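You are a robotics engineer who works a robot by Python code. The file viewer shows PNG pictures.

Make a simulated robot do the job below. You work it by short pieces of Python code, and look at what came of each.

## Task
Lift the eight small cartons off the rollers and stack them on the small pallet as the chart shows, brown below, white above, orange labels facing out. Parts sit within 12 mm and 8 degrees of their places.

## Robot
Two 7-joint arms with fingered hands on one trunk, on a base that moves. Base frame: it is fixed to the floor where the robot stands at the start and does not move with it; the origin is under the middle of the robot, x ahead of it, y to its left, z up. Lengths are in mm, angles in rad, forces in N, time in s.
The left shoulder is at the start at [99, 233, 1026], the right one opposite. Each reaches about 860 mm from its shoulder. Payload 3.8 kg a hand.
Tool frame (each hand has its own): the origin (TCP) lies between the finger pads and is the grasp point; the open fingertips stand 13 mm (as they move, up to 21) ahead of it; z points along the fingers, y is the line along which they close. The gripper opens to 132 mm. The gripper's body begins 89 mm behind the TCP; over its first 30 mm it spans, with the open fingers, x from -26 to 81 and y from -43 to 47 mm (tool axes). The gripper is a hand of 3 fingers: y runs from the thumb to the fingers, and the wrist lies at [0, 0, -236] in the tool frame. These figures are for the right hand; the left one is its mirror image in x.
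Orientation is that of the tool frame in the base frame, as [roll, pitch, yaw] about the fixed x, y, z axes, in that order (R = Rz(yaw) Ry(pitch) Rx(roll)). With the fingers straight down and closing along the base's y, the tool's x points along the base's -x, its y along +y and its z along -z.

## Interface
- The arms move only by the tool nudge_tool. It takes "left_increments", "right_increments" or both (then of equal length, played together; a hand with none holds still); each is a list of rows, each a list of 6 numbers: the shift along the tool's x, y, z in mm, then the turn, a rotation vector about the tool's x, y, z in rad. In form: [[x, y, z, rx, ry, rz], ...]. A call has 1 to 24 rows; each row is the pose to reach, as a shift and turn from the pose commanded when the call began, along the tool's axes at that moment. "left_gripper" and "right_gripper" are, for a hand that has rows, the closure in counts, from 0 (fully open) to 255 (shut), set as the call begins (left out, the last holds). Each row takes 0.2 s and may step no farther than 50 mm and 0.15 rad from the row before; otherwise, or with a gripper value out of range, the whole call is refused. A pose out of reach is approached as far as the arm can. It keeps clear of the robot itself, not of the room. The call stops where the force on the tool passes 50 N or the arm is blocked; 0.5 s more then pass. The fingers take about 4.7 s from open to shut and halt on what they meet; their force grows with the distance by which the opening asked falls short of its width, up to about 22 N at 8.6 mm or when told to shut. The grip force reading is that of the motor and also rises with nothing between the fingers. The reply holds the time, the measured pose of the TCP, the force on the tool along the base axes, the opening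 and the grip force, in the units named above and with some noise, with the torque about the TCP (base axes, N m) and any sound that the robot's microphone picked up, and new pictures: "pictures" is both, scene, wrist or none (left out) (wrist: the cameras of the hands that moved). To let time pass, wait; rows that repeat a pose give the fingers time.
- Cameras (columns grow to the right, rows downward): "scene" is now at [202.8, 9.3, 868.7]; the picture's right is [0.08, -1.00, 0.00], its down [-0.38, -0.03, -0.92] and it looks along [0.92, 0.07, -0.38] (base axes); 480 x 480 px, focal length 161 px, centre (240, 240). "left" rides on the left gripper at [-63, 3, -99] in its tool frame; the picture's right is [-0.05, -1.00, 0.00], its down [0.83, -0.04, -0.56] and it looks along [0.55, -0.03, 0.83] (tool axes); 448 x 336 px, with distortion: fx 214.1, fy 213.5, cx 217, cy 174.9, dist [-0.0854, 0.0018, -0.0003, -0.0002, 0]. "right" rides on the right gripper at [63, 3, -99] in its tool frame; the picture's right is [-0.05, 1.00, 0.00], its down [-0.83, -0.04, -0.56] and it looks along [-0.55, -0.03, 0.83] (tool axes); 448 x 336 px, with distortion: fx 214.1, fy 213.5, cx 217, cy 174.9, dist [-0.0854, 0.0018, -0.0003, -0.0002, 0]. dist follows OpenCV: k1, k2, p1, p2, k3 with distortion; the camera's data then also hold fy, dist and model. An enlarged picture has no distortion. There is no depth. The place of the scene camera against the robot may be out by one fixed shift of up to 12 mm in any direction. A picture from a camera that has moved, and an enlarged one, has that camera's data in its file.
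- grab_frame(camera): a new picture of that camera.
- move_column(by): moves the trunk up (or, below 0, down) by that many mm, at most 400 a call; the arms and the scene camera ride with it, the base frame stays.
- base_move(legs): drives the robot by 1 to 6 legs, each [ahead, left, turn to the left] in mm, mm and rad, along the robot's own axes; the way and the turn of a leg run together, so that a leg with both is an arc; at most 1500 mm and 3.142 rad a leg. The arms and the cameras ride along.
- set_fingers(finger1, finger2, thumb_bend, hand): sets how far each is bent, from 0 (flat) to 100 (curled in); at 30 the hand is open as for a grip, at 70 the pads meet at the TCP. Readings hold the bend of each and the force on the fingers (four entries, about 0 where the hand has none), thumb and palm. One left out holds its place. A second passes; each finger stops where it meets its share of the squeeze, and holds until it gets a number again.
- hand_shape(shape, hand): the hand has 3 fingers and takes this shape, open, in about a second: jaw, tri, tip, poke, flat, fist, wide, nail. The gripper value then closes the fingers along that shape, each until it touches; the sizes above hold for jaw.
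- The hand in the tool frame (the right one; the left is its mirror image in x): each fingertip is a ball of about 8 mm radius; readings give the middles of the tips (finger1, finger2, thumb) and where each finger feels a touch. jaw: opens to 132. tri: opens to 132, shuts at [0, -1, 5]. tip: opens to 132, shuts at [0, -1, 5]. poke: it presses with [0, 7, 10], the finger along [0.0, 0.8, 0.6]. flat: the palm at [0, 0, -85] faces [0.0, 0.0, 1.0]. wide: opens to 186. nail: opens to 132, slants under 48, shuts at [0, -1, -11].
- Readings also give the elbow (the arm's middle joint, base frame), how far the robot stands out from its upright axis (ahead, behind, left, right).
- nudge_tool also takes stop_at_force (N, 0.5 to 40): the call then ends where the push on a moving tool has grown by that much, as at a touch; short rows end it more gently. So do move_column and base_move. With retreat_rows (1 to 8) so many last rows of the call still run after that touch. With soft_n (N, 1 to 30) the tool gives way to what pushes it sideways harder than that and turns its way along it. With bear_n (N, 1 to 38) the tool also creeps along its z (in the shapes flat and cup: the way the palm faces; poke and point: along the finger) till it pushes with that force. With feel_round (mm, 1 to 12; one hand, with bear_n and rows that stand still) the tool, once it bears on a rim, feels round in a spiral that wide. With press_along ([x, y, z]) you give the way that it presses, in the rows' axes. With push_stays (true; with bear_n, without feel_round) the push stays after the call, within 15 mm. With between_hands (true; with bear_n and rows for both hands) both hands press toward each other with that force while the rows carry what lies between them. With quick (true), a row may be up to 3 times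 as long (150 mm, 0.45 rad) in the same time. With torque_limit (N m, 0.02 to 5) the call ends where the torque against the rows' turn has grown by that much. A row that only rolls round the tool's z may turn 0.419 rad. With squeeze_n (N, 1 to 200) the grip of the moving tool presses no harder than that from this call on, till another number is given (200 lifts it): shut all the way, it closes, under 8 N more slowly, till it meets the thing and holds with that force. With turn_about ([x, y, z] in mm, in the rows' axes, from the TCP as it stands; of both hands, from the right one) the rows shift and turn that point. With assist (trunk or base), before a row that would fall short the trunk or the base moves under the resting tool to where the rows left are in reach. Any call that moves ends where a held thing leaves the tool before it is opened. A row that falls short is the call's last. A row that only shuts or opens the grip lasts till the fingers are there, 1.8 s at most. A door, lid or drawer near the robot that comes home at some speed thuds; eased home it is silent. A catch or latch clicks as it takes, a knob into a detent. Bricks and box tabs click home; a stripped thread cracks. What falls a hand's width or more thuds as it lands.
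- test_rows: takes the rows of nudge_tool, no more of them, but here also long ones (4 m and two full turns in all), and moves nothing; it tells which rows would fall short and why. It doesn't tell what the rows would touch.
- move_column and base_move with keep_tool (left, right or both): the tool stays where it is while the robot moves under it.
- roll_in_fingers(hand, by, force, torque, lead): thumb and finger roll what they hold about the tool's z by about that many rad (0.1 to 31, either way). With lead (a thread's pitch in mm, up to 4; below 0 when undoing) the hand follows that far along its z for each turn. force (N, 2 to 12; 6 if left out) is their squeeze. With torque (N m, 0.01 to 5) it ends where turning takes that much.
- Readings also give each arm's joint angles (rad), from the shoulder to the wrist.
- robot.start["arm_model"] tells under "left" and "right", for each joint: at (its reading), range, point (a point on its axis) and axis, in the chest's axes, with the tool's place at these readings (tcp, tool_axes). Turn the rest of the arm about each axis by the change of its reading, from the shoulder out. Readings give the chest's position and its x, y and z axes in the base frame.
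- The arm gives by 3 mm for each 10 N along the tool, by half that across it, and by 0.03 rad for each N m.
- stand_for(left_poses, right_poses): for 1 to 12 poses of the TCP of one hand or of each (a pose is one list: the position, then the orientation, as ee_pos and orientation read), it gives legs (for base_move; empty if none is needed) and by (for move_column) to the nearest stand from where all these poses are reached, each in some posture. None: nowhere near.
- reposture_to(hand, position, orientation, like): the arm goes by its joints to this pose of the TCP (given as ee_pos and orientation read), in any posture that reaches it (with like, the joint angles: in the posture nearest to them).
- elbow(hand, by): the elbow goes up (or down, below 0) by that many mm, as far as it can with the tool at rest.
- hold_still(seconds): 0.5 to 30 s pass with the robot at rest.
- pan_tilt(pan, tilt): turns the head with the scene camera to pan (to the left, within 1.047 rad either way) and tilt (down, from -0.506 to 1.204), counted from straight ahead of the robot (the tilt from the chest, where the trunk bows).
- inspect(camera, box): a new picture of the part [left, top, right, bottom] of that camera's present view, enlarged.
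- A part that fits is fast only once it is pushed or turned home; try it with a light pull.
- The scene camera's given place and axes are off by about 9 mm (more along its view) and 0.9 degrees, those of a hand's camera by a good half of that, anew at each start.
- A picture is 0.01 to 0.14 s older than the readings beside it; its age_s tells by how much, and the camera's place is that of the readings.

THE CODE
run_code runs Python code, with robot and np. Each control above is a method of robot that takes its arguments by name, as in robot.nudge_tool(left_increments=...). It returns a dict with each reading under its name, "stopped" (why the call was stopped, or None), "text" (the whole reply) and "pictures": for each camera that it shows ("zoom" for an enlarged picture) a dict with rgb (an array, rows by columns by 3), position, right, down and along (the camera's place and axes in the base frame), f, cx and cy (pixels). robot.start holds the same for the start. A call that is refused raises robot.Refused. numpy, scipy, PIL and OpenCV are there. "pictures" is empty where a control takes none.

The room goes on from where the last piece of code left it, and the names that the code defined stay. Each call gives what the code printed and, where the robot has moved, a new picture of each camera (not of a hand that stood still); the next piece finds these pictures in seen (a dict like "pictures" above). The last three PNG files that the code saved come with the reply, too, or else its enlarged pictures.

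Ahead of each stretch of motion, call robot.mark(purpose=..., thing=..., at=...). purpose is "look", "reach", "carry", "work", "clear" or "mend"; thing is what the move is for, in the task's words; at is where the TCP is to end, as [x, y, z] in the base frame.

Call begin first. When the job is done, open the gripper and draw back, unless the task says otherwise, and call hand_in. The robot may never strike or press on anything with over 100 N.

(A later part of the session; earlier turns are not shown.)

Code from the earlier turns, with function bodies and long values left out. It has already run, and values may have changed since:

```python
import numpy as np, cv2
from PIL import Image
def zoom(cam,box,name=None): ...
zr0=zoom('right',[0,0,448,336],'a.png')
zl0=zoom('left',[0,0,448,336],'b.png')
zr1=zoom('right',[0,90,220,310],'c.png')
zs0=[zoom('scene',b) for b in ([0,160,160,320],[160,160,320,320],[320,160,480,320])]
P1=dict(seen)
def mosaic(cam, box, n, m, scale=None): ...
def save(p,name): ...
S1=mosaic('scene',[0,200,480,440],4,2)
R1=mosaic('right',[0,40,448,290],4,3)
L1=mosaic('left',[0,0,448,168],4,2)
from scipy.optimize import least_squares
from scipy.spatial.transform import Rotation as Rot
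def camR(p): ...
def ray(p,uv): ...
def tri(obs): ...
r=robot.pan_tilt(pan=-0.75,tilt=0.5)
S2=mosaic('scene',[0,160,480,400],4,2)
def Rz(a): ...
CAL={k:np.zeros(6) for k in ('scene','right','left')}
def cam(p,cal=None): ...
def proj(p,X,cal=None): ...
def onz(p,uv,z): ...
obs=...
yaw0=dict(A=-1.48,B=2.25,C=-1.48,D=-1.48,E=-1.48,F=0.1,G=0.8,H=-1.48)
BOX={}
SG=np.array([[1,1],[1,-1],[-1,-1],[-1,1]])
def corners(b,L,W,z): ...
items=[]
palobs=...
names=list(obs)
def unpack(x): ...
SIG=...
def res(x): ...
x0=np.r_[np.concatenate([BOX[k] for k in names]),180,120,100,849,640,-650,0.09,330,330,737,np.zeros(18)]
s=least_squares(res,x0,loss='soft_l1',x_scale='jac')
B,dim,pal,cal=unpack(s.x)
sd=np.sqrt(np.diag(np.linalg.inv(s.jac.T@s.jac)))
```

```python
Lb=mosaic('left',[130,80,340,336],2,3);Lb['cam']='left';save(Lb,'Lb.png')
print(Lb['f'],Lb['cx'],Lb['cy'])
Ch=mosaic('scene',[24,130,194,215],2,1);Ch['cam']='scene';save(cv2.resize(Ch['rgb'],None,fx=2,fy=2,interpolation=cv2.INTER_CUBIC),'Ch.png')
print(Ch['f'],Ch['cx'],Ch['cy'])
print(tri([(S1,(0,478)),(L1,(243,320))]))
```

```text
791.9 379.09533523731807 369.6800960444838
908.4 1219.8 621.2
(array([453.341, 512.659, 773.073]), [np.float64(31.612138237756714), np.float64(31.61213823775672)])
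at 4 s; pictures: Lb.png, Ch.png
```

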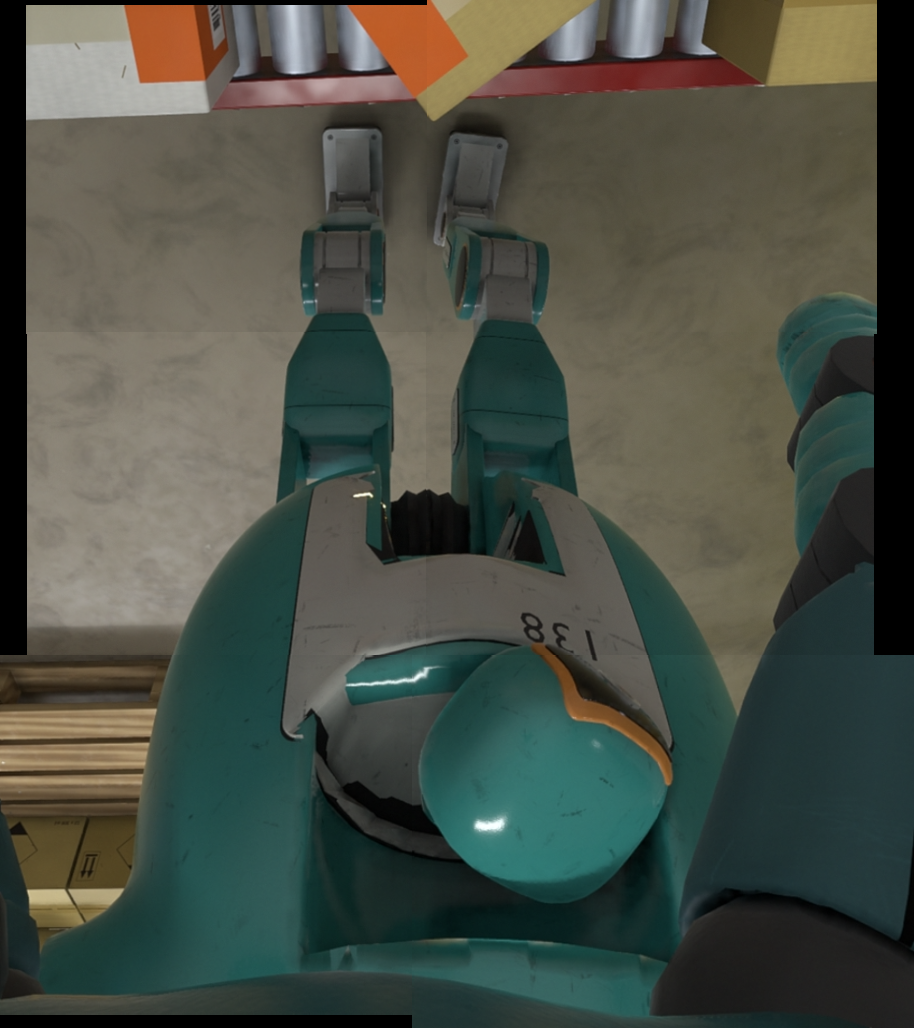

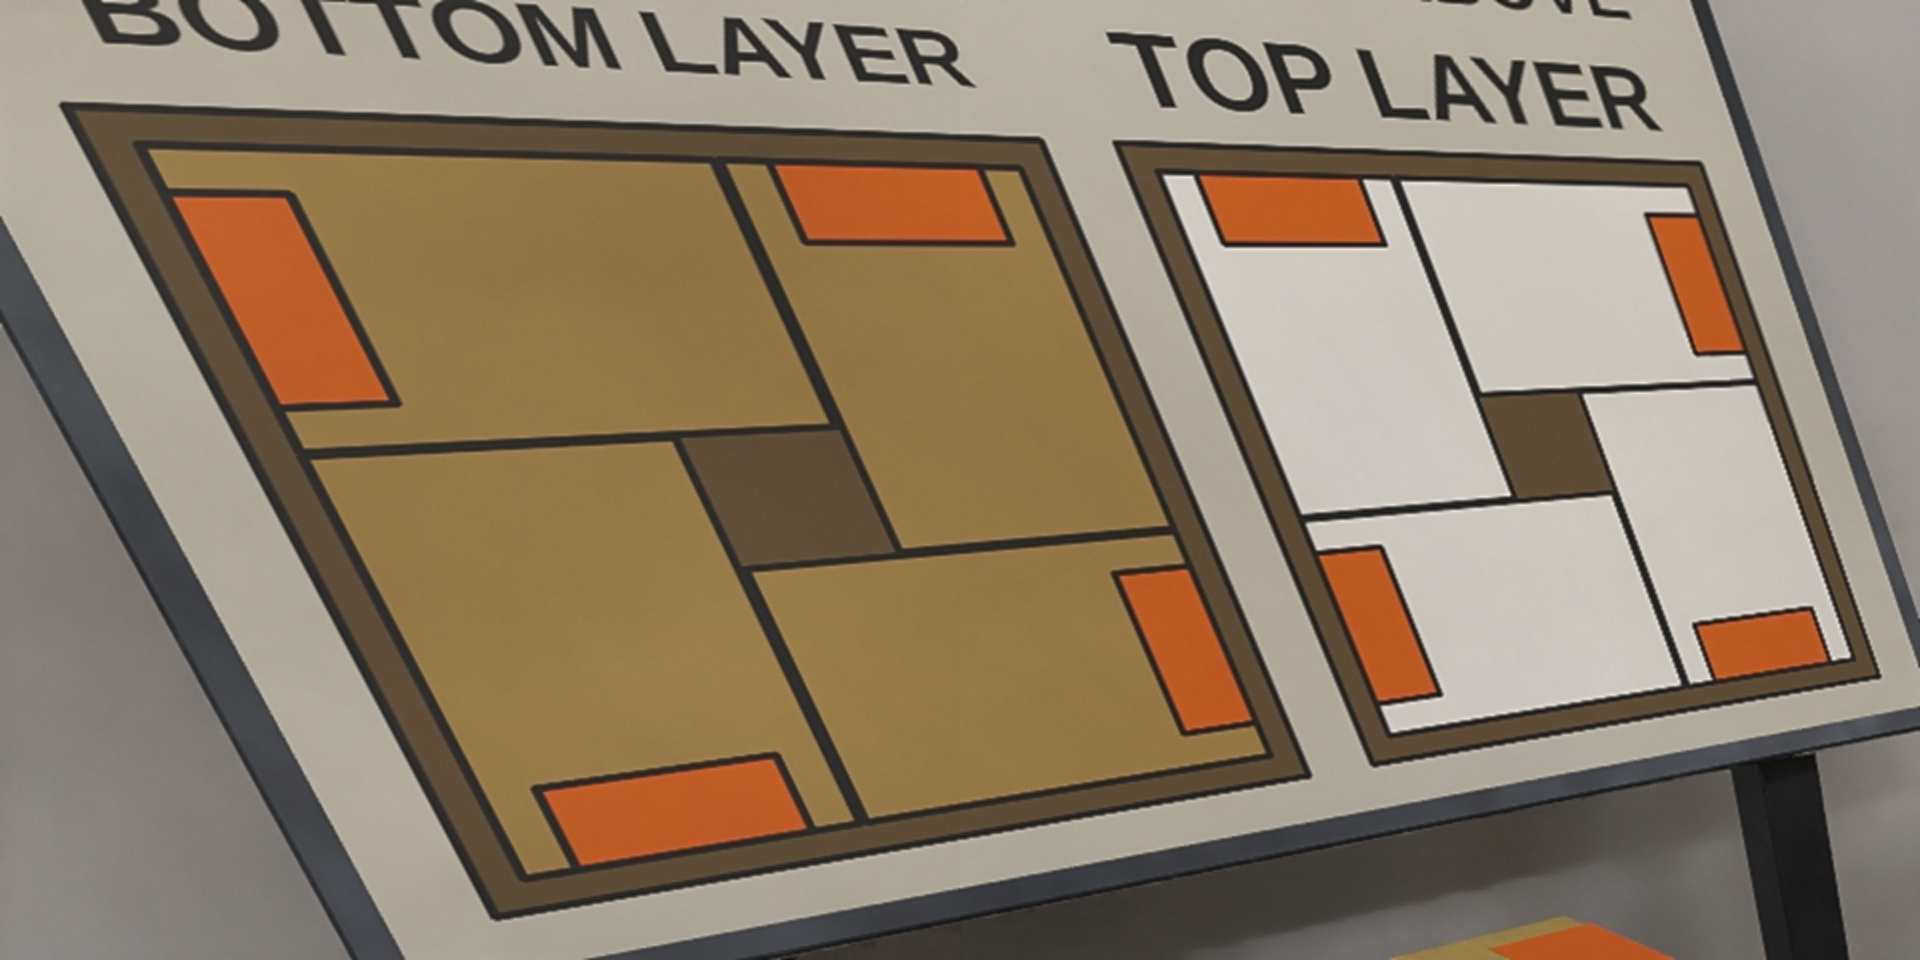

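```python
Hh=cv2.getPerspectiveTransform(np.float32([(60,102),(1044,138),(1312,778),(495,920)]),np.float32([(-165,165),(165,165),(165,-165),(-165,-165)]))
print(cv2.perspectiveTransform(np.float32([[(133,141),(1024,164),(1274,757),(523,882),(147,150),(711,163),(725,163),(828,424),(684,439),(838,431),(894,548),(748,564)]]),Hh))
st=robot.grab_frame(camera='right')
print(st.keys())
last=r
def pose(rd,h='right'): return np.array(rd[h+'_ee_pos'],float),Rot.from_euler('xyz',rd[h+'_orientation']).as_matrix()
tp,tR=pose(last)
def intool(p,uv,xpl):
    o,R=cam(p);d=R@np.array([(uv[0]-p['cx'])/p['f'],(uv[1]-p['cy'])/p['f'],1])
    o=tR.T@(o-tp);d=tR.T@d;return o+d*(xpl-o[0])/d[0]
for uv,x in [((388,546),10),((336,705),11),((1538,420),22),((1685,568),23),((466,530),0),((1425,420),12)]: print(uv,intool(R1,uv,x))
print(proj(R1,tp+np.array(last['right_fingertips'])@tR.T))
Fz=mosaic('scene',[160,0,340,90],2,1);Fz['cam']='scene'
im=Fz['rgb'].copy()
for X in tp+np.array(last['right_fingertips'])@tR.T:
    q=proj(Fz,X)[0];print(q);cv2.circle(im,tuple(int(v) for v in q),3,(255,0,0),-1)
save(im,'Fz.png')
```

```text
[[[-151.031  151.247]
  [ 151.396  152.134]
  [ 151.175 -150.832]
  [-150.887 -151.369]
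  [-148.514  147.979]
  [  26.898  148.663]
  [  32.009  148.825]
  [  25.838   31.892]
  [ -28.426   28.379]
  [  28.386   28.506]
  [  29.28   -26.549]
  [ -26.927  -28.12 ]]]
dict_keys(['stopped', 'text', 'taken', 'pictures'])
(388, 546) [ 10.    -66.141  -5.996]
(336, 705) [ 11.    -51.04  -39.523]
(1538, 420) [22.    78.863 -9.39 ]
(1685, 568) [ 23.     65.798 -42.817]
(466, 530) [  0.    -70.526  17.011]
(1425, 420) [12.    84.753 16.594]
[[1389.038  451.342]
 [1347.672  591.71 ]
 [ 396.812  571.492]]
[295.848 -26.543]
[206.734  55.634]
[751.609 333.484]
at 4 s; pictures: Fz.png
```

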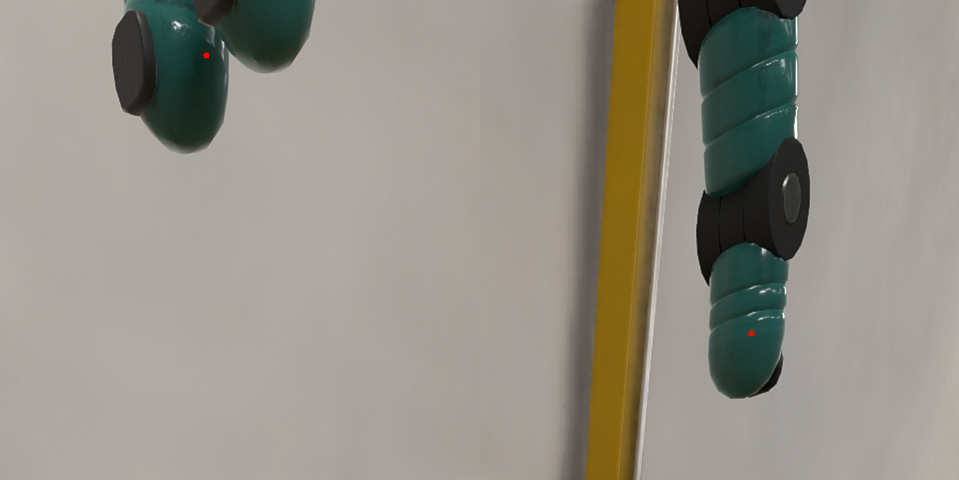

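```python
from scipy.ndimage import map_coordinates, gaussian_filter
for q in zs0: q['cam']='scene'
zr0['cam']='right';zr1['cam']='right';zl0['cam']='left'
# state: objects have x,y,yaw,ztop
G=dict(L=180.,W=120.,H=110.,r=2.5,ll=32.,lw=84.,PL=330.,PW=330.,zt=846.)
OBJ={k:np.r_[BOX[k],0.] for k in BOX}   # last: z offset to zt
OBJ['P']=np.r_[pal[:3],0.]              # pallet: top at zt-H+offset
def frame(k,O,g):
    o=O[k]
    z=g['zt']+o[3]-(g['H'] if k=='P' else 0)
    R=Rz(o[2])
    if len(o)>4: R=R@Rot.from_rotvec([o[4],o[5],0]).as_matrix()
    return np.array([o[0],o[1],z]),R
EDG=[]
for ax in range(3):
    a,b=[i for i in range(3) if i!=ax]
    for sa in (1,-1):
        for sb in (1,-1): EDG.append(('e',ax,a,sa,b,sb))
LAB=[('l',0),('l',1),('l',2)]
PED=[('p',0,1),('p',0,-1),('p',1,1),('p',1,-1)]
def edge3(k,e,O,g,o):
    c,R=frame(k,O,g);oc=R.T@(o-c)
    w=1.
    if e[0]=='e':
        _,ax,a,sa,b,sb=e;h=np.array([g['L'],g['W'],g['H']])/2;oc=oc+[0,0,h[2]];r_=g['r']
        va=sa*oc[a]>h[a];vb=sb*oc[b]>h[b]
        m=np.zeros(3);m[a]=sa*(h[a]-r_);m[b]=sb*(h[b]-r_)
        n=np.zeros(3);n[a]=sa*.7071;n[b]=sb*.7071
        if va and vb: w=.35
        elif va or vb:
            d=m-oc;t=np.zeros(3);t[a]=-d[b];t[b]=d[a];t/=np.linalg.norm(t);n=t*np.sign(t@n)
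        else: w=0
        m=m+n*r_;m[2]-=h[2];p0=m.copy();p1=m.copy();p0[ax]-=h[ax]-6;p1[ax]+=h[ax]-6
    elif e[0]=='l':
        x1=g['L']/2-4;x0=g['L']/2-g['ll'];y=g['lw']/2
        p0,p1=[((x0,-y+2,.2),(x0,y-2,.2)),((x0+2,y,.2),(x1,y,.2)),((x0+2,-y,.2),(x1,-y,.2))][e[1]]
        w=1. if oc[2]>0.15*np.linalg.norm(oc) else 0
    else:
        _,a,sa=e;h=np.array([g['PL'],g['PW'],0])/2
        p0=np.zeros(3);p0[a]=sa*h[a];p1=p0.copy();p0[1-a]=-h[1-a]+3;p1[1-a]=h[1-a]-3
        w=.5 if sa*oc[a]>h[a] else 1.
    return c+R@np.array(p0),c+R@np.array(p1),w
def hidden(X,o,ks,O,g,own):
    hid=np.zeros(len(X),bool)
    for k in ks:
        if k==own or k=='P': continue
        c,R=frame(k,O,g);h=np.array([g['L'],g['W'],g['H']])/2;c=c-R@[0,0,h[2]];h=h+[3,3,2]
        a=R.T@(o-c);d=(X-o)@R
        with np.errstate(divide='ignore',invalid='ignore'):
            t1=(-h-a)/d;t2=(h-a)/d
        tn=np.minimum(t1,t2).max(1);tf=np.maximum(t1,t2).min(1)
        hid|=(tn<tf)&(tn<1)&(tf>0)
    return hid
def prep(p):
    if 'sm' not in p:
        im=p['rgb'].astype(np.float32);p['sm']=gaussian_filter(im,(1,1,0))
        s=p['sm'];teal=(s[...,1]>s[...,0]*1.3+4)&(s[...,2]>s[...,0]*1.25+4)
        teal=cv2.morphologyEx(teal.astype(np.uint8),cv2.MORPH_OPEN,np.ones((3,3),np.uint8))
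        n=int(p['f']*.05)|1
        p['bad']=(cv2.dilate(teal,np.ones((n,n),np.uint8))>0)|(cv2.dilate((p['rgb'].max(2)==0).astype(np.uint8),np.ones((9,9),np.uint8))>0)
def match(p,ks,rng,use=None):
    prep(p);o,Rc=cam(p);out=[];Hh,Ww=p['bad'].shape
    for k in (use or ks):
        for e in (PED if k=='P' else EDG+LAB):
            a,b,w=edge3(k,e,OBJ,G,o)
            if w==0: continue
            n=max(3,int(np.linalg.norm(b-a)/7));t=np.linspace(0,1,n);X=a+np.outer(t,b-a)
            dep=(X-o)@Rc[:,2]
            ok=(dep>30)&~hidden(X,o,ks,OBJ,G,k)
            if ok.sum()<2: continue
            X=X[ok];dep=dep[ok];uv=proj(p,X);d=uv[-1]-uv[0]
            if np.linalg.norm(d)<6: continue
            nr=np.array([-d[1],d[0]])/np.linalg.norm(d);pts=[]
            for q,z in zip(uv,dep):
                N=max(2.5,rng*p['f']/z)
                if not(N+3<q[0]<Ww-N-3 and N+3<q[1]<Hh-N-3) or p['bad'][int(q[1]),int(q[0])]: continue
                ss=np.arange(-N-1,N+1.01,.5);c=q-.5+np.outer(ss,nr)
                v=np.stack([map_coordinates(p['sm'][...,i],[c[:,1],c[:,0]],order=1) for i in range(3)],1)
                gr=np.linalg.norm(v[4:]-v[:-4],axis=1)/2;ss=ss[2:-2]
                i=int(np.argmax(gr*np.exp(-.5*(ss/N)**2)))
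                while 0<i<len(gr)-1 and max(gr[i-1],gr[i+1])>gr[i]: i+=1 if gr[i+1]>gr[i-1] else -1
                if i in (0,len(gr)-1) or gr[i]<3.5: continue
                dd=.5*(gr[i-1]-gr[i+1])/(gr[i-1]-2*gr[i]+gr[i+1]-1e-9)
                pts.append(q+nr*(ss[i]+dd*.5))
            if len(pts)>=2: out.append((p,k,e,np.array(pts),w))
    return out
def eres(M,O,g,camf):
    r=[];cc={}
    for p,k,e,pts,w in M:
        if id(p) not in cc: cc[id(p)]=camf(p)
        o,Rc=cc[id(p)];a,b,_=edge3(k,e,O,g,o)
        n=Rc.T@np.cross(a-o,b-o);n/=np.hypot(n[0],n[1])
        d=((pts[:,0]-p['cx'])*n[0]+(pts[:,1]-p['cy'])*n[1]+p['f']*n[2])
        r.append(d*w/max(.6,p['f']/600))
    return np.concatenate(r)
def cam(p,cal=None,dv=None):
    c=(cal or CAL)[p['cam']]+(p.get('dv',0) if dv is None else dv)
    if 'R' not in p:
        U,_,V=np.linalg.svd(camR(p));p['R']=U@V
    R=p['R']
    return p['position']+R@c[:3], R@Rot.from_rotvec(c[3:]).as_matrix()
GP=dict(L=(180,.5),W=(120,.5),H=(110,2),r=(2.5,1),ll=(32,2),lw=(84,2),PL=(330,1),PW=(330,1),zt=(846,30))
VS=np.array([.5,.5,.5,.002,.002,.002])
def bundle(views,free,gk=(),cals=(),rng=4,dv=True,extra=None,wt=.4,show=True):
    M=[m for p,ks in views for m in match(p,ks,rng)]
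    ps=[p for p,_ in views] if dv else []
    x0=np.concatenate([OBJ[k][ix] for k,ix in free.items()]+[[G[k] for k in gk]]+[CAL[c] for c in cals]+[p.get('dv',np.zeros(6)) for p in ps])
    def un(x):
        O={k:v.copy() for k,v in OBJ.items()};g=dict(G);cal=dict(CAL);i=0
        for k,ix in free.items(): O[k][ix]=x[i:i+len(ix)];i+=len(ix)
        for k in gk: g[k]=x[i];i+=1
        for c in cals: cal[c]=x[i:i+6];i+=6
        D={id(p):x[i+6*j:i+6*j+6] for j,p in enumerate(ps)}
        return O,g,cal,D
    def f(x):
        O,g,cal,D=un(x)
        e=eres(M,O,g,lambda p:cam(p,cal,D.get(id(p))))
        e=np.sign(e)*np.sqrt(np.log1p(e*e))*wt
        return np.concatenate([e,[(g[k]-GP[k][0])/GP[k][1] for k in gk]]+[cal[c]/SIG[c] for c in cals]+[D[id(p)]/p.get('vs',VS) for p in ps]+([extra(O,g,cal)] if extra else []))
    s=least_squares(f,x0,x_scale='jac',max_nfev=12)
    O,g,cal,D=un(s.x);OBJ.update(O);G.update(g);CAL.update(cal)
    for p in ps: p['dv']=D[id(p)]
    e=eres(M,OBJ,G,cam)
    if show: print('n',len(e),'median',np.median(abs(e)).round(2),'>2:',np.mean(abs(e)>2).round(2))
    return M,s
def draw(p,ks,M=(),name='d.png'):
    im=p['rgb'].copy();o,Rc=cam(p)
    for k in ks:
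        for e in (PED if k=='P' else EDG+LAB):
            a,b,w=edge3(k,e,OBJ,G,o)
            if w==0: continue
            X=a+np.outer(np.linspace(0,1,40),b-a);ok=((X-o)@Rc[:,2]>30)&~hidden(X,o,ks,OBJ,G,k)
            for q in proj(p,X)[ok]: cv2.circle(im,(int(q[0]),int(q[1])),1,(0,255,0),-1)
    for m in M:
        if m[0] is p:
            for q in m[3]: cv2.circle(im,(int(q[0]),int(q[1])),1,(255,0,255),-1)
    save(im,name)
ALL=list('ABCDEFGH')+['P']
VIEWS=[(S1,ALL),(S2,ALL),(R1,ALL),(L1,ALL),(zl0,ALL),(zr0,ALL),(zr1,ALL)]+[(q,list('ABC')) for q in zs0]
free={k:[0,1,2] for k in 'ABCDEFGH'};free['P']=[0,1,2,3]
import time;t=time.time()
for rng in (5,3):
    M,s=bundle(VIEWS,free,list(G),('scene','right','left'),rng)
print(time.time()-t)
print(OBJ,G,CAL,sep='\n')
for p,_ in VIEWS: print(p['cam'],p['dv'])
draw(S1,ALL,M,'a.png');draw(R1,ALL,M,'b.png');draw(S2,ALL,M,'c.png')
```

```text
n 5486 median 0.28 >2: 0.07
n 5643 median 0.26 >2: 0.03
43.147090911865234
{'A': array([418.172, 259.598,  -1.489,   0.   ]), 'B': array([469.739,   9.133,   2.269,   0.   ]), 'C': array([ 461.639, -224.725,   -1.48 ,    0.   ]), 'D': array([587.404, 274.82 ,  -1.496,   0.   ]), 'E': array([ 630.886, -209.494,   -1.459,    0.   ]), 'F': array([795.263, 332.603,   0.252,   0.   ]), 'G': array([758.805,  21.024,   0.887,   0.   ]), 'H': array([ 799.568, -194.239,   -1.463,    0.   ]), 'P': array([ 640.699, -656.489,    0.089,   -0.872])}
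{'L': np.float64(180.11406999156185), 'W': np.float64(119.68746121447923), 'H': np.float64(109.71323733550528), 'r': np.float64(1.623652116444695), 'll': np.float64(36.1702933341767), 'lw': np.float64(83.90943713338675), 'PL': np.float64(330.66949300761945), 'PW': np.float64(330.12184808605906), 'zt': np.float64(847.238156126727)}
{'scene': array([ 4.177,  4.851, -5.133,  0.003, -0.003,  0.002]), 'right': array([-0.237,  2.549,  6.368, -0.002, -0.001, -0.   ]), 'left': array([-3.287,  1.471, -3.825, -0.005, -0.012,  0.003])}
scene [ 0.013 -0.093 -0.039  0.     0.    -0.   ]
scene [ 0.082 -0.102  0.062  0.     0.     0.   ]
right [-0.017  0.164  0.492  0.     0.     0.001]
left [ 0.069 -0.134  0.444 -0.002 -0.001  0.001]
left [-0.161  0.175 -0.504  0.001 -0.001 -0.   ]
right [-0.046 -0.086 -0.22  -0.    -0.    -0.   ]
right [ 0.057 -0.007 -0.172 -0.    -0.    -0.001]
scene [-0.061  0.095  0.053 -0.    -0.    -0.   ]
scene [-0.104  0.069 -0.144  0.    -0.     0.   ]
scene [ 0.091  0.056  0.053 -0.     0.     0.   ]
at 4 s; pictures: a.png, b.png, c.png
```

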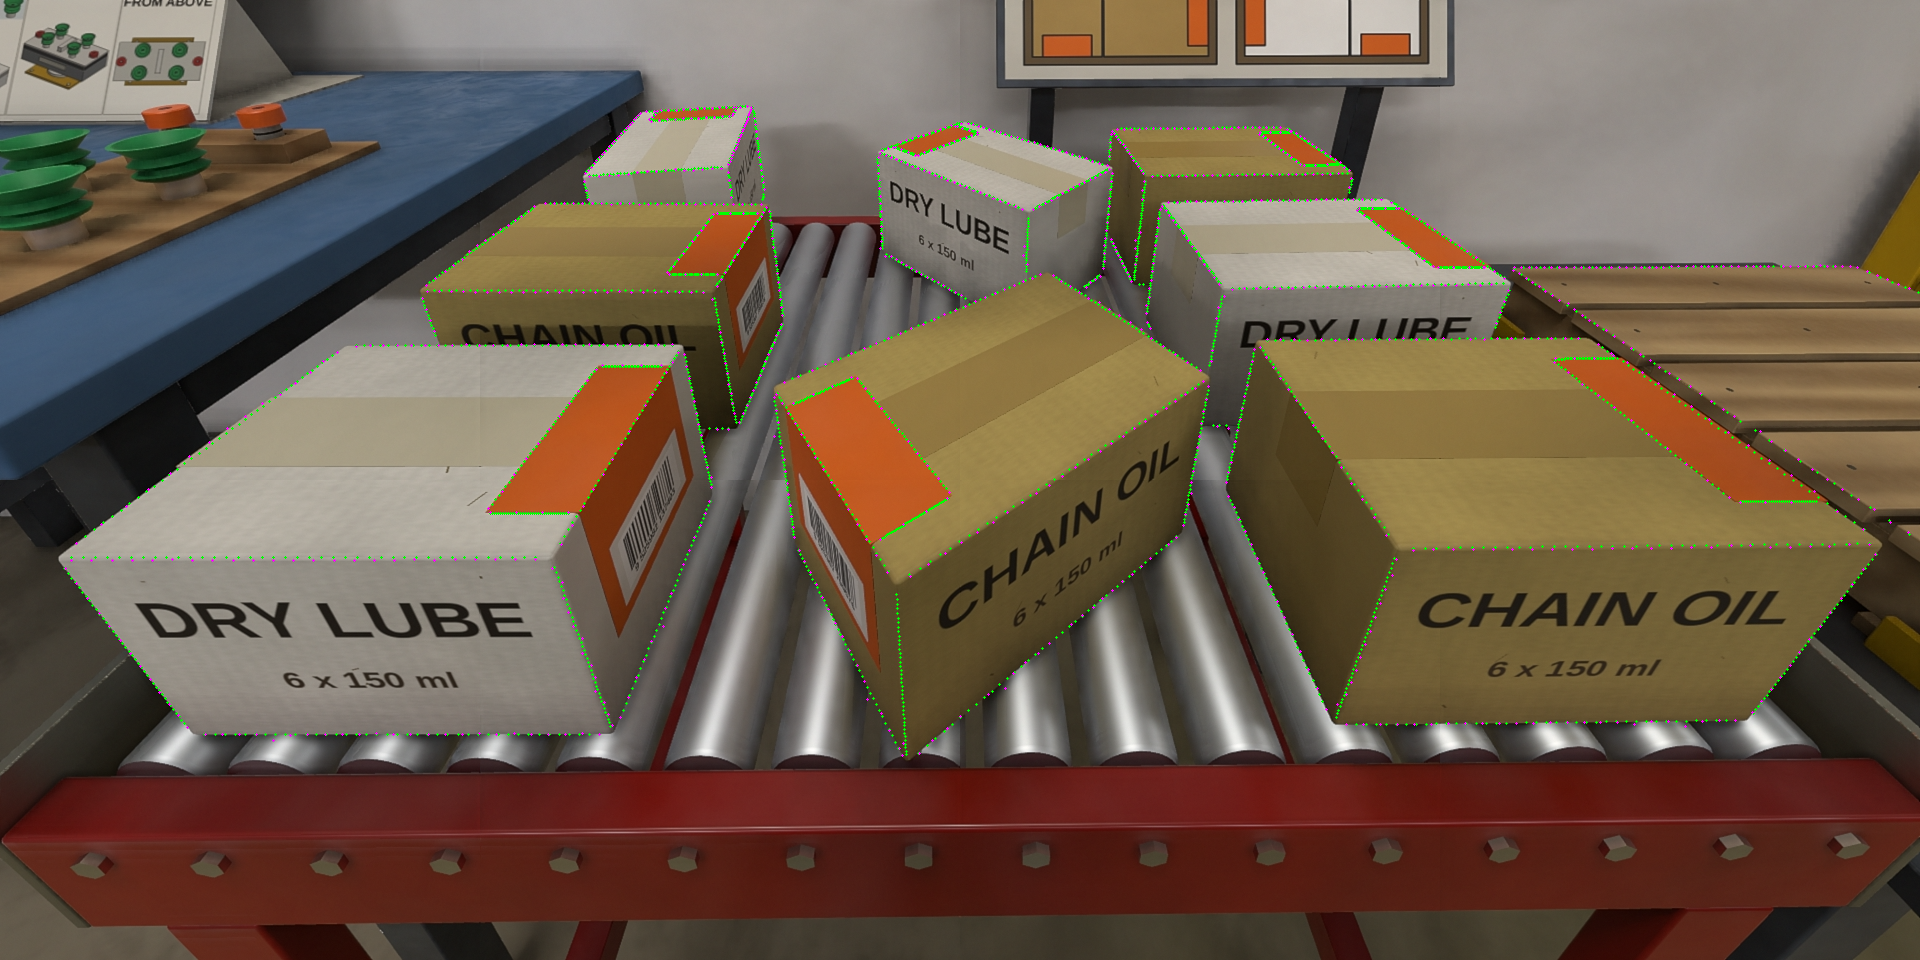

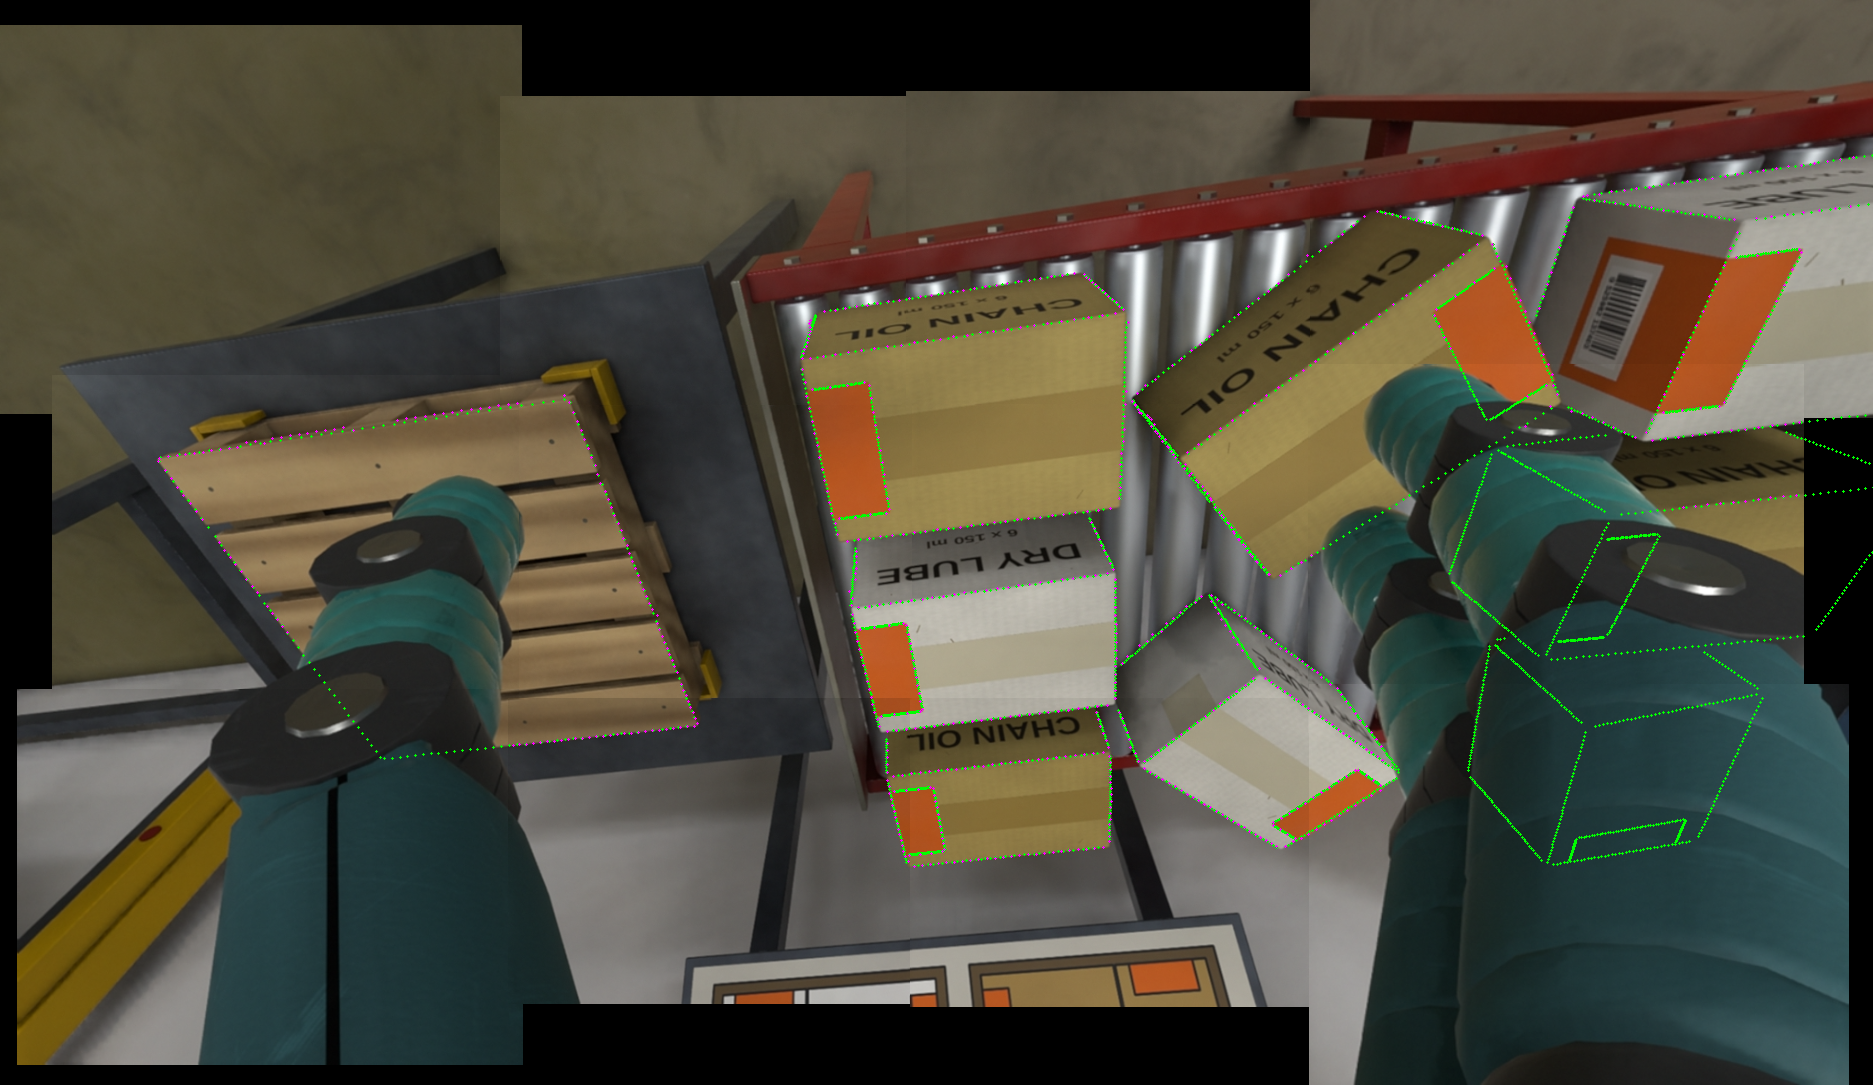

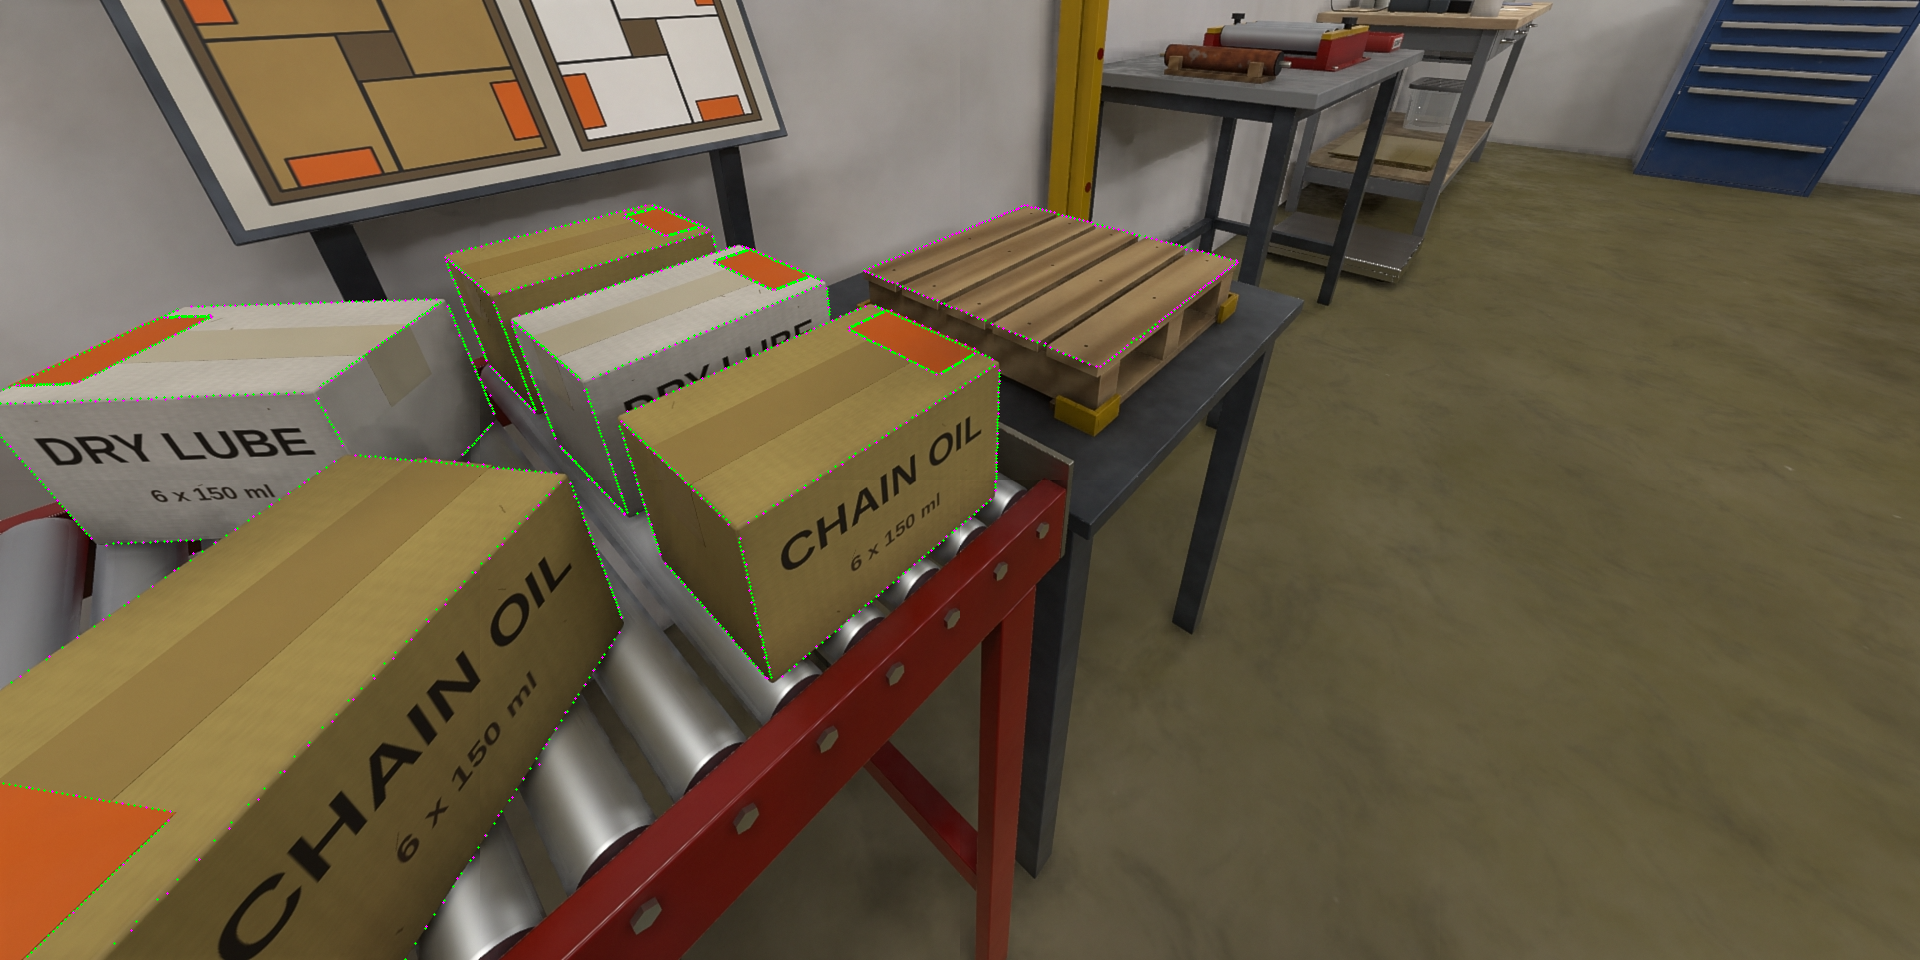

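```python
tipsR=tp+np.array([[12,73.6,5.3],[-11.7,73.9,4.9],[0.2,-74.7,3.7]])@tR.T
lp,lR=pose(last,'left');tipsL=lp+np.array([[-12,73.6,5],[12,74,4.8],[0,-75,3.7]])@lR.T
TIPOBS=[(R1,tipsR[0],(1428,418)),(R1,tipsR[1],(1376,552)),(R1,tipsR[2],(465,528)),(Fz,tipsR[0],(270,24)),(Fz,tipsR[1],(183,106)),(Fz,tipsR[2],(742,354)),(L1,tipsL[0],(480,664))]
def tipres(O,g,cal):
    r=[]
    for p,X,uv in TIPOBS:
        o,R=cam(p,cal,np.zeros(6));q=(X-o)@R
        r+=[(q[0]-(uv[0]-p['cx'])/p['f']*q[2])/1.5,(q[1]-(uv[1]-p['cy'])/p['f']*q[2])/1.5]
    return np.array(r)
print(tipres(OBJ,G,CAL))
# move along the common-shift direction first
def shiftall(d):
    cal={k:v.copy() for k,v in CAL.items()}
    for k,p in (('scene',S1),('right',R1),('left',L1)): cal[k][:3]+=p['R'].T@d
    return cal
sh=least_squares(lambda d:tipres(OBJ,G,shiftall(d)),np.zeros(3)).x;print(sh)
CAL.update(shiftall(sh));G['zt']+=sh[2]
for k in OBJ: OBJ[k][:2]+=sh[:2]
G.update(L=180.,W=120.,H=110.,ll=36.,lw=84.,PL=330.,PW=330.,r=2.)
M,s=bundle(VIEWS,free,['zt'],('scene','right','left'),3,extra=tipres)
print(OBJ,G,CAL,tipres(OBJ,G,CAL),sep='\n')
def tri2(obs):
    A=np.zeros((3,3));b=np.zeros(3);L=[]
    for p,uv in obs:
        o,R=cam(p);d=R@np.array([(uv[0]-p['cx'])/p['f'],(uv[1]-p['cy'])/p['f'],1]);d/=np.linalg.norm(d)
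        M=np.eye(3)-np.outer(d,d);A+=M;b+=M@o;L.append((o,d))
    X=np.linalg.solve(A,b);return X,np.array([np.linalg.norm(np.cross(X-o,d)) for o,d in L])
X,e=tri2([(R1,(388,546)),(Fz,(792,198))]);print(tR.T@(X-tp),e)
for uv,x in [((388,546),12),((336,705),13),((1538,420),24),((1685,568),25)]: print(uv,intool(R1,uv,x))
AM=robot.start['arm_model']
def fk(q,h='right',allp=False):
    m=AM[h];R=np.eye(3);t=np.zeros(3);pts=[]
    for i in range(7):
        p=np.array(m['point'][i]);pts.append(R@p+t)
        Ri=cv2.Rodrigues(np.array(m['axis'][i])*(q[i]-m['at'][i]))[0]
        t=t+R@(p-Ri@p);R=R@Ri
    out=(R@np.array(m['tcp'])+t,R@np.array(m['tool_axes']).T)
    return out+(np.array(pts),) if allp else out
cp=np.array(last['chest position']);cR=np.array(last['chest axes']).T
for h in ('right','left'):
    a,b,pts=fk(last[h+'_joint angles'],h,True);print(cp+cR@a,last[h+'_ee_pos']);print(cR@b);print(cp+pts@cR.T)
```

```text
[-3.394  3.365 -3.069  4.313 -6.144  4.452  1.696 -4.159  1.836 -3.989  1.01  -2.142  2.616  1.348]
[ 2.625 -5.047  5.043]
n 5514 median 0.28 >2: 0.04
{'A': array([419.577, 255.911,  -1.489,   0.   ]), 'B': array([471.165,   5.532,   2.269,   0.   ]), 'C': array([ 463.245, -228.398,   -1.48 ,    0.   ]), 'D': array([588.868, 271.173,  -1.496,   0.   ]), 'E': array([ 632.573, -213.16 ,   -1.458,    0.   ]), 'F': array([796.145, 328.714,   0.253,   0.   ]), 'G': array([760.328,  17.477,   0.889,   0.   ]), 'H': array([ 801.114, -197.85 ,   -1.464,    0.   ]), 'P': array([ 642.37 , -659.867,    0.089,   -0.36 ])}
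{'L': 180.0, 'W': 120.0, 'H': 110.0, 'r': 2.0, 'll': 36.0, 'lw': 84.0, 'PL': 330.0, 'PW': 330.0, 'zt': np.float64(851.6023439233944)}
{'scene': array([ 7.384,  0.213, -5.534,  0.002, -0.003,  0.001]), 'right': array([-4.571,  7.03 ,  3.83 , -0.001, -0.001, -0.001]), 'left': array([ 0.434,  3.264, -7.617, -0.003, -0.011,  0.003])}
[-1.732  0.823 -1.291  1.465 -2.267  1.603 -0.368 -0.725 -0.202 -0.583 -1.176  1.185  1.685  0.645]
[ 13.155 -66.339 -17.55 ] [1.632 1.632]
(388, 546) [ 12.    -65.127 -18.02 ]
(336, 705) [ 13.    -51.218 -48.92 ]
(1538, 420) [ 24.     66.215 -23.458]
(1685, 568) [ 25.     54.329 -53.44 ]
[ 350.087 -265.325 1163.639] [350.1, -266.9, 1165.2]
[[-1.    -0.     0.004]
 [-0.     1.     0.002]
 [-0.004  0.002 -1.   ]]
[[   2.944 -173.4   1179.304]
 [  25.434 -236.8   1194.784]
 [  75.293 -318.253 1210.367]
 [ 211.311 -492.98  1262.803]
 [ 270.387 -431.3   1314.268]
 [ 349.071 -265.802 1400.035]
 [ 349.288 -265.665 1344.945]]
[ 434.922   64.627 1190.449] [435.5, 64.3, 1192.8]
[[-1.     0.001  0.   ]
 [ 0.001  1.    -0.   ]
 [-0.    -0.    -1.   ]]
[[   2.944  174.4   1179.304]
 [  25.307  235.5   1202.235]
 [ 112.528  266.961 1229.882]
 [ 322.312  313.549 1305.035]
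 [ 376.045  242.024 1349.068]
 [ 434.829   64.697 1426.86 ]
 [ 434.841   64.604 1371.823]]
at 4 s; pictures: none, as the robot has not moved
```

```python
TH=0.089
def W_(u,v,z): return Rz(TH)@np.array([u,v,z],float)
def ST(p): return Rz(-TH)@np.array([p[0],p[1],p[2] if len(p)>2 else 0],float)
def Rpsi(a): return np.array([[np.cos(a),np.sin(a),0],[np.sin(a),-np.cos(a),0],[0,0,-1]])
for k in OBJ: print(k,ST(OBJ[k][:2])[:2],np.degrees(OBJ[k][2]-TH).round(1))
for z in (760,800,840): print('blue',z,ST(onz(L1,(275,475),z)),ST(onz(S1,(0,445),z)),ST(onz(S1,(640,72),z)))
print('plate',ST(tri2([(S2,(1072,462)),(R1,(735,283))])[0]))
CMD={h:pose(last,h) for h in ('left','right')};PSI={'left':np.pi,'right':np.pi}
def curve(pts,rad):
    pts=[np.array(p,float) for p in pts];out=[pts[0]]
    for i in range(1,len(pts)-1):
        a,b,c=pts[i-1:i+2];la=np.linalg.norm((b-a)[:3]);lc=np.linalg.norm((c-b)[:3])
        r_=rad[i-1] if hasattr(rad,'__len__') else rad
        r0,r1=r_ if hasattr(r_,'__len__') else (r_,r_)
        p0=b+(a-b)*min(r0/la,.999 if i==1 else .5);p1=b+(c-b)*min(r1/lc,.999 if i==len(pts)-2 else .5)
        out+=list(np.linspace(out[-1],p0,20)[1:])
        out+=[(1-t)**2*p0+2*t*(1-t)*b+t*t*p1 for t in np.linspace(0,1,25)[1:]]
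    out+=list(np.linspace(out[-1],pts[-1],20)[1:])
    return np.array(out)
def sample(C,v=46,w=.135,n=None,ease=(2.,2.5)):
    d=np.diff(C,axis=0);c=np.r_[0,np.cumsum(np.maximum(np.linalg.norm(d[:,:3],axis=1)/v,abs(d[:,3])/w))]
    def prof(n):
        i=np.arange(n)+.5;return np.minimum(1,np.minimum((i+.25)/(ease[0]+.25),(n-i+.25)/(ease[1]+.25)))
    if n is None:
        n=1
        while prof(n).sum()<c[-1]: n+=1
    s=np.cumsum(prof(n));s=s/s[-1]*c[-1]
    return np.stack([np.interp(s,c,C[:,i]) for i in range(4)],1)
def plan(wps,rad=60,h='right',**k):
    return sample(curve([np.r_[CMD[h][0],PSI[h]]]+list(wps),rad),**k)
TRIM={'right':np.eye(3),'left':np.eye(3)}
def rows(S,h='right'):
    p,R=CMD[h]
    return [[float(v) for v in np.r_[R.T@(s[:3]-p),Rot.from_matrix(R.T@Rpsi(s[3])@TRIM[h]).as_rotvec()]] for s in S]
def brief(r):
    print('t',r['time'],'stopped',r['stopped'],'| pos',r['right_ee_pos'],'ori',r['right_orientation'],'F',r['right_force'],'T',r['right_torque'],'open',r['right_opening'],'grip',r['right_finger_force'],r['right_finger forces'],'q',r['right_joint angles'],'base',r['robot x, y, heading'],'chest',r['chest position'],{k:v for k,v in r.items() if k not in robot.start})
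def go(S,SL=None,**kw):
    global last
    for i in range(0,len(S),24):
        a=dict(right_increments=rows(S[i:i+24]))
        if SL is not None: a['left_increments']=rows(SL[i:i+24],'left')
        last=robot.nudge_tool(**a,**kw)
        for h,T in (('right',S),('left',SL)):
            if T is None: continue
            e=T[i:i+24][-1]
            if last['stopped']:
                CMD[h]=pose(last,h);R=CMD[h][1];ps=np.arctan2(R[1,0],R[0,0]);PSI[h]=e[3]+(ps-e[3]+np.pi)%(2*np.pi)-np.pi
            else: CMD[h]=(e[:3].copy(),Rpsi(e[3])@TRIM[h]);PSI[h]=e[3]
        brief(last)
        if last['stopped']: break
    return last
c=OBJ['C'];ZT=G['zt']
S=plan([[c[0],c[1],ZT+120,c[2]+np.pi+.15],[c[0],c[1],ZT+45,c[2]+np.pi]],rad=70)
SL=plan([[220,490,1130,np.pi+.6]],h='left',n=len(S))
print(len(S))
print(robot.test_rows(right_increments=rows(S),left_increments=rows(SL,'left')))
```

```text
A [440.662 217.605] -90.4
B [469.791 -36.369] 124.9
C [ 441.111 -268.668] -89.9
D [610.639 217.76 ] -90.8
E [ 611.123 -268.541] -88.7
F [822.211 256.65 ] 9.4
G [758.873 -50.172] 45.8
H [ 780.358 -268.272] -89.0
P [ 581.177 -714.351] -0.0
blue 760 [427.83 496.53 760.  ] [523.184 571.592 760.   ] [1432.022  589.311  760.   ]
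blue 800 [433.659 461.137 800.   ] [484.161 495.88  800.   ] [1276.376  511.325  800.   ]
blue 840 [439.487 425.743 840.   ] [445.139 420.168 840.   ] [1120.731  433.339  840.   ]
plate [ 351.765 -405.472  759.15 ]
14
{'stopped': None, 'text': 'every row is in reach\nleft fingertips at the last pose, as now bent (base frame): [[187.0, 558.0, 1126.0], [167.0, 544.0, 1126.0], [261.0, 428.0, 1127.0]]\nright fingertips at the last pose, as now bent (base frame): [[535.0, -209.0, 891.0], [537.0, -233.0, 891.0], [388.0, -235.0, 892.0]]', 'every row is in reach': '', 'left fingertips at the last pose, as now bent (base frame)': [[187.0, 558.0, 1126.0], [167.0, 544.0, 1126.0], [261.0, 428.0, 1127.0]], 'right fingertips at the last pose, as now bent (base frame)': [[535.0, -209.0, 891.0], [537.0, -233.0, 891.0], [388.0, -235.0, 892.0]], 'pictures': {}}
at 4 s; pictures: scene
```

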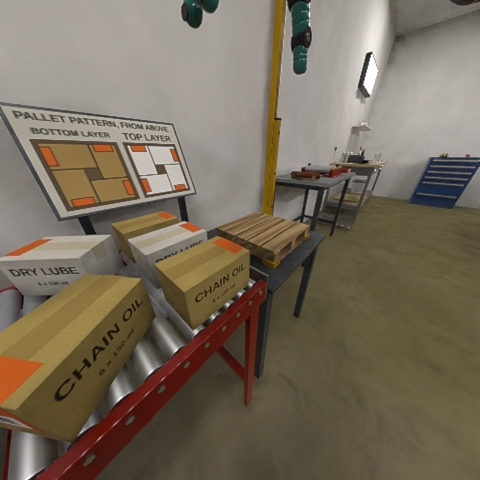

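```python
robot.mark(purpose='reach',thing='brown carton',at=[float(c[0]),float(c[1]),float(ZT-18)])
last=robot.hand_shape(shape='wide',hand='right');print(last['right_opening'],last['right_fingertips'],last['right_bend'])
go(S,SL,right_gripper=50)
print(last['right_fingertips'],last['right_bend'],last['left_ee_pos'],last['left_elbow'],last['stands out'])
def snapR():
    p=mosaic('right',[0,0,448,336],3,3);p['cam']='right';p['rd']=last;return p
def snapS(box=[0,120,480,440],n=3,m=2):
    p=mosaic('scene',box,n,m);p['cam']='scene';p['rd']=last;return p
R2=snapR();S3=snapS()
draw(R2,ALL,(),'a.png');draw(S3,ALL,(),'b.png')
```

```text
185.9 [[11.7, 102.0, -12.3], [-11.2, 102.4, -12.3], [-0.1, -102.4, -15.6]] [2.0, 2.0, 0.0]
t 8.4 stopped None | pos [461.6, -227.7, 896.4] ori [-3.136, 0.002, 1.664] F [0.0, -1.4, -0.2] T [-0.04, -0.01, -0.02] open 148.9 grip 0.1 [0.1, 0.0, 0.0, 0.0, 0.0, 0.0] q [1.309, 1.07, -1.23, 1.749, 1.496, -1.447, 0.857] base [-0.3, 0.6, -0.001] chest [-19.4, -0.2, 1183.7] {"left joints allow a turn about the tool's z of": [2.269, -4.014], "right joints allow a turn about the tool's z of": [2.094, -3.84]}
[[11.8, 82.2, -0.3], [-11.6, 83.4, -0.4], [-0.1, -83.5, -1.0]] [22.0, 22.0, 19.0] [218.1, 490.0, 1131.0] [-70.8, 527.1, 1308.2] [555.0, 280.0, 597.0, 519.0]
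at 8 s; pictures: scene, right, left, a.png, b.png
```

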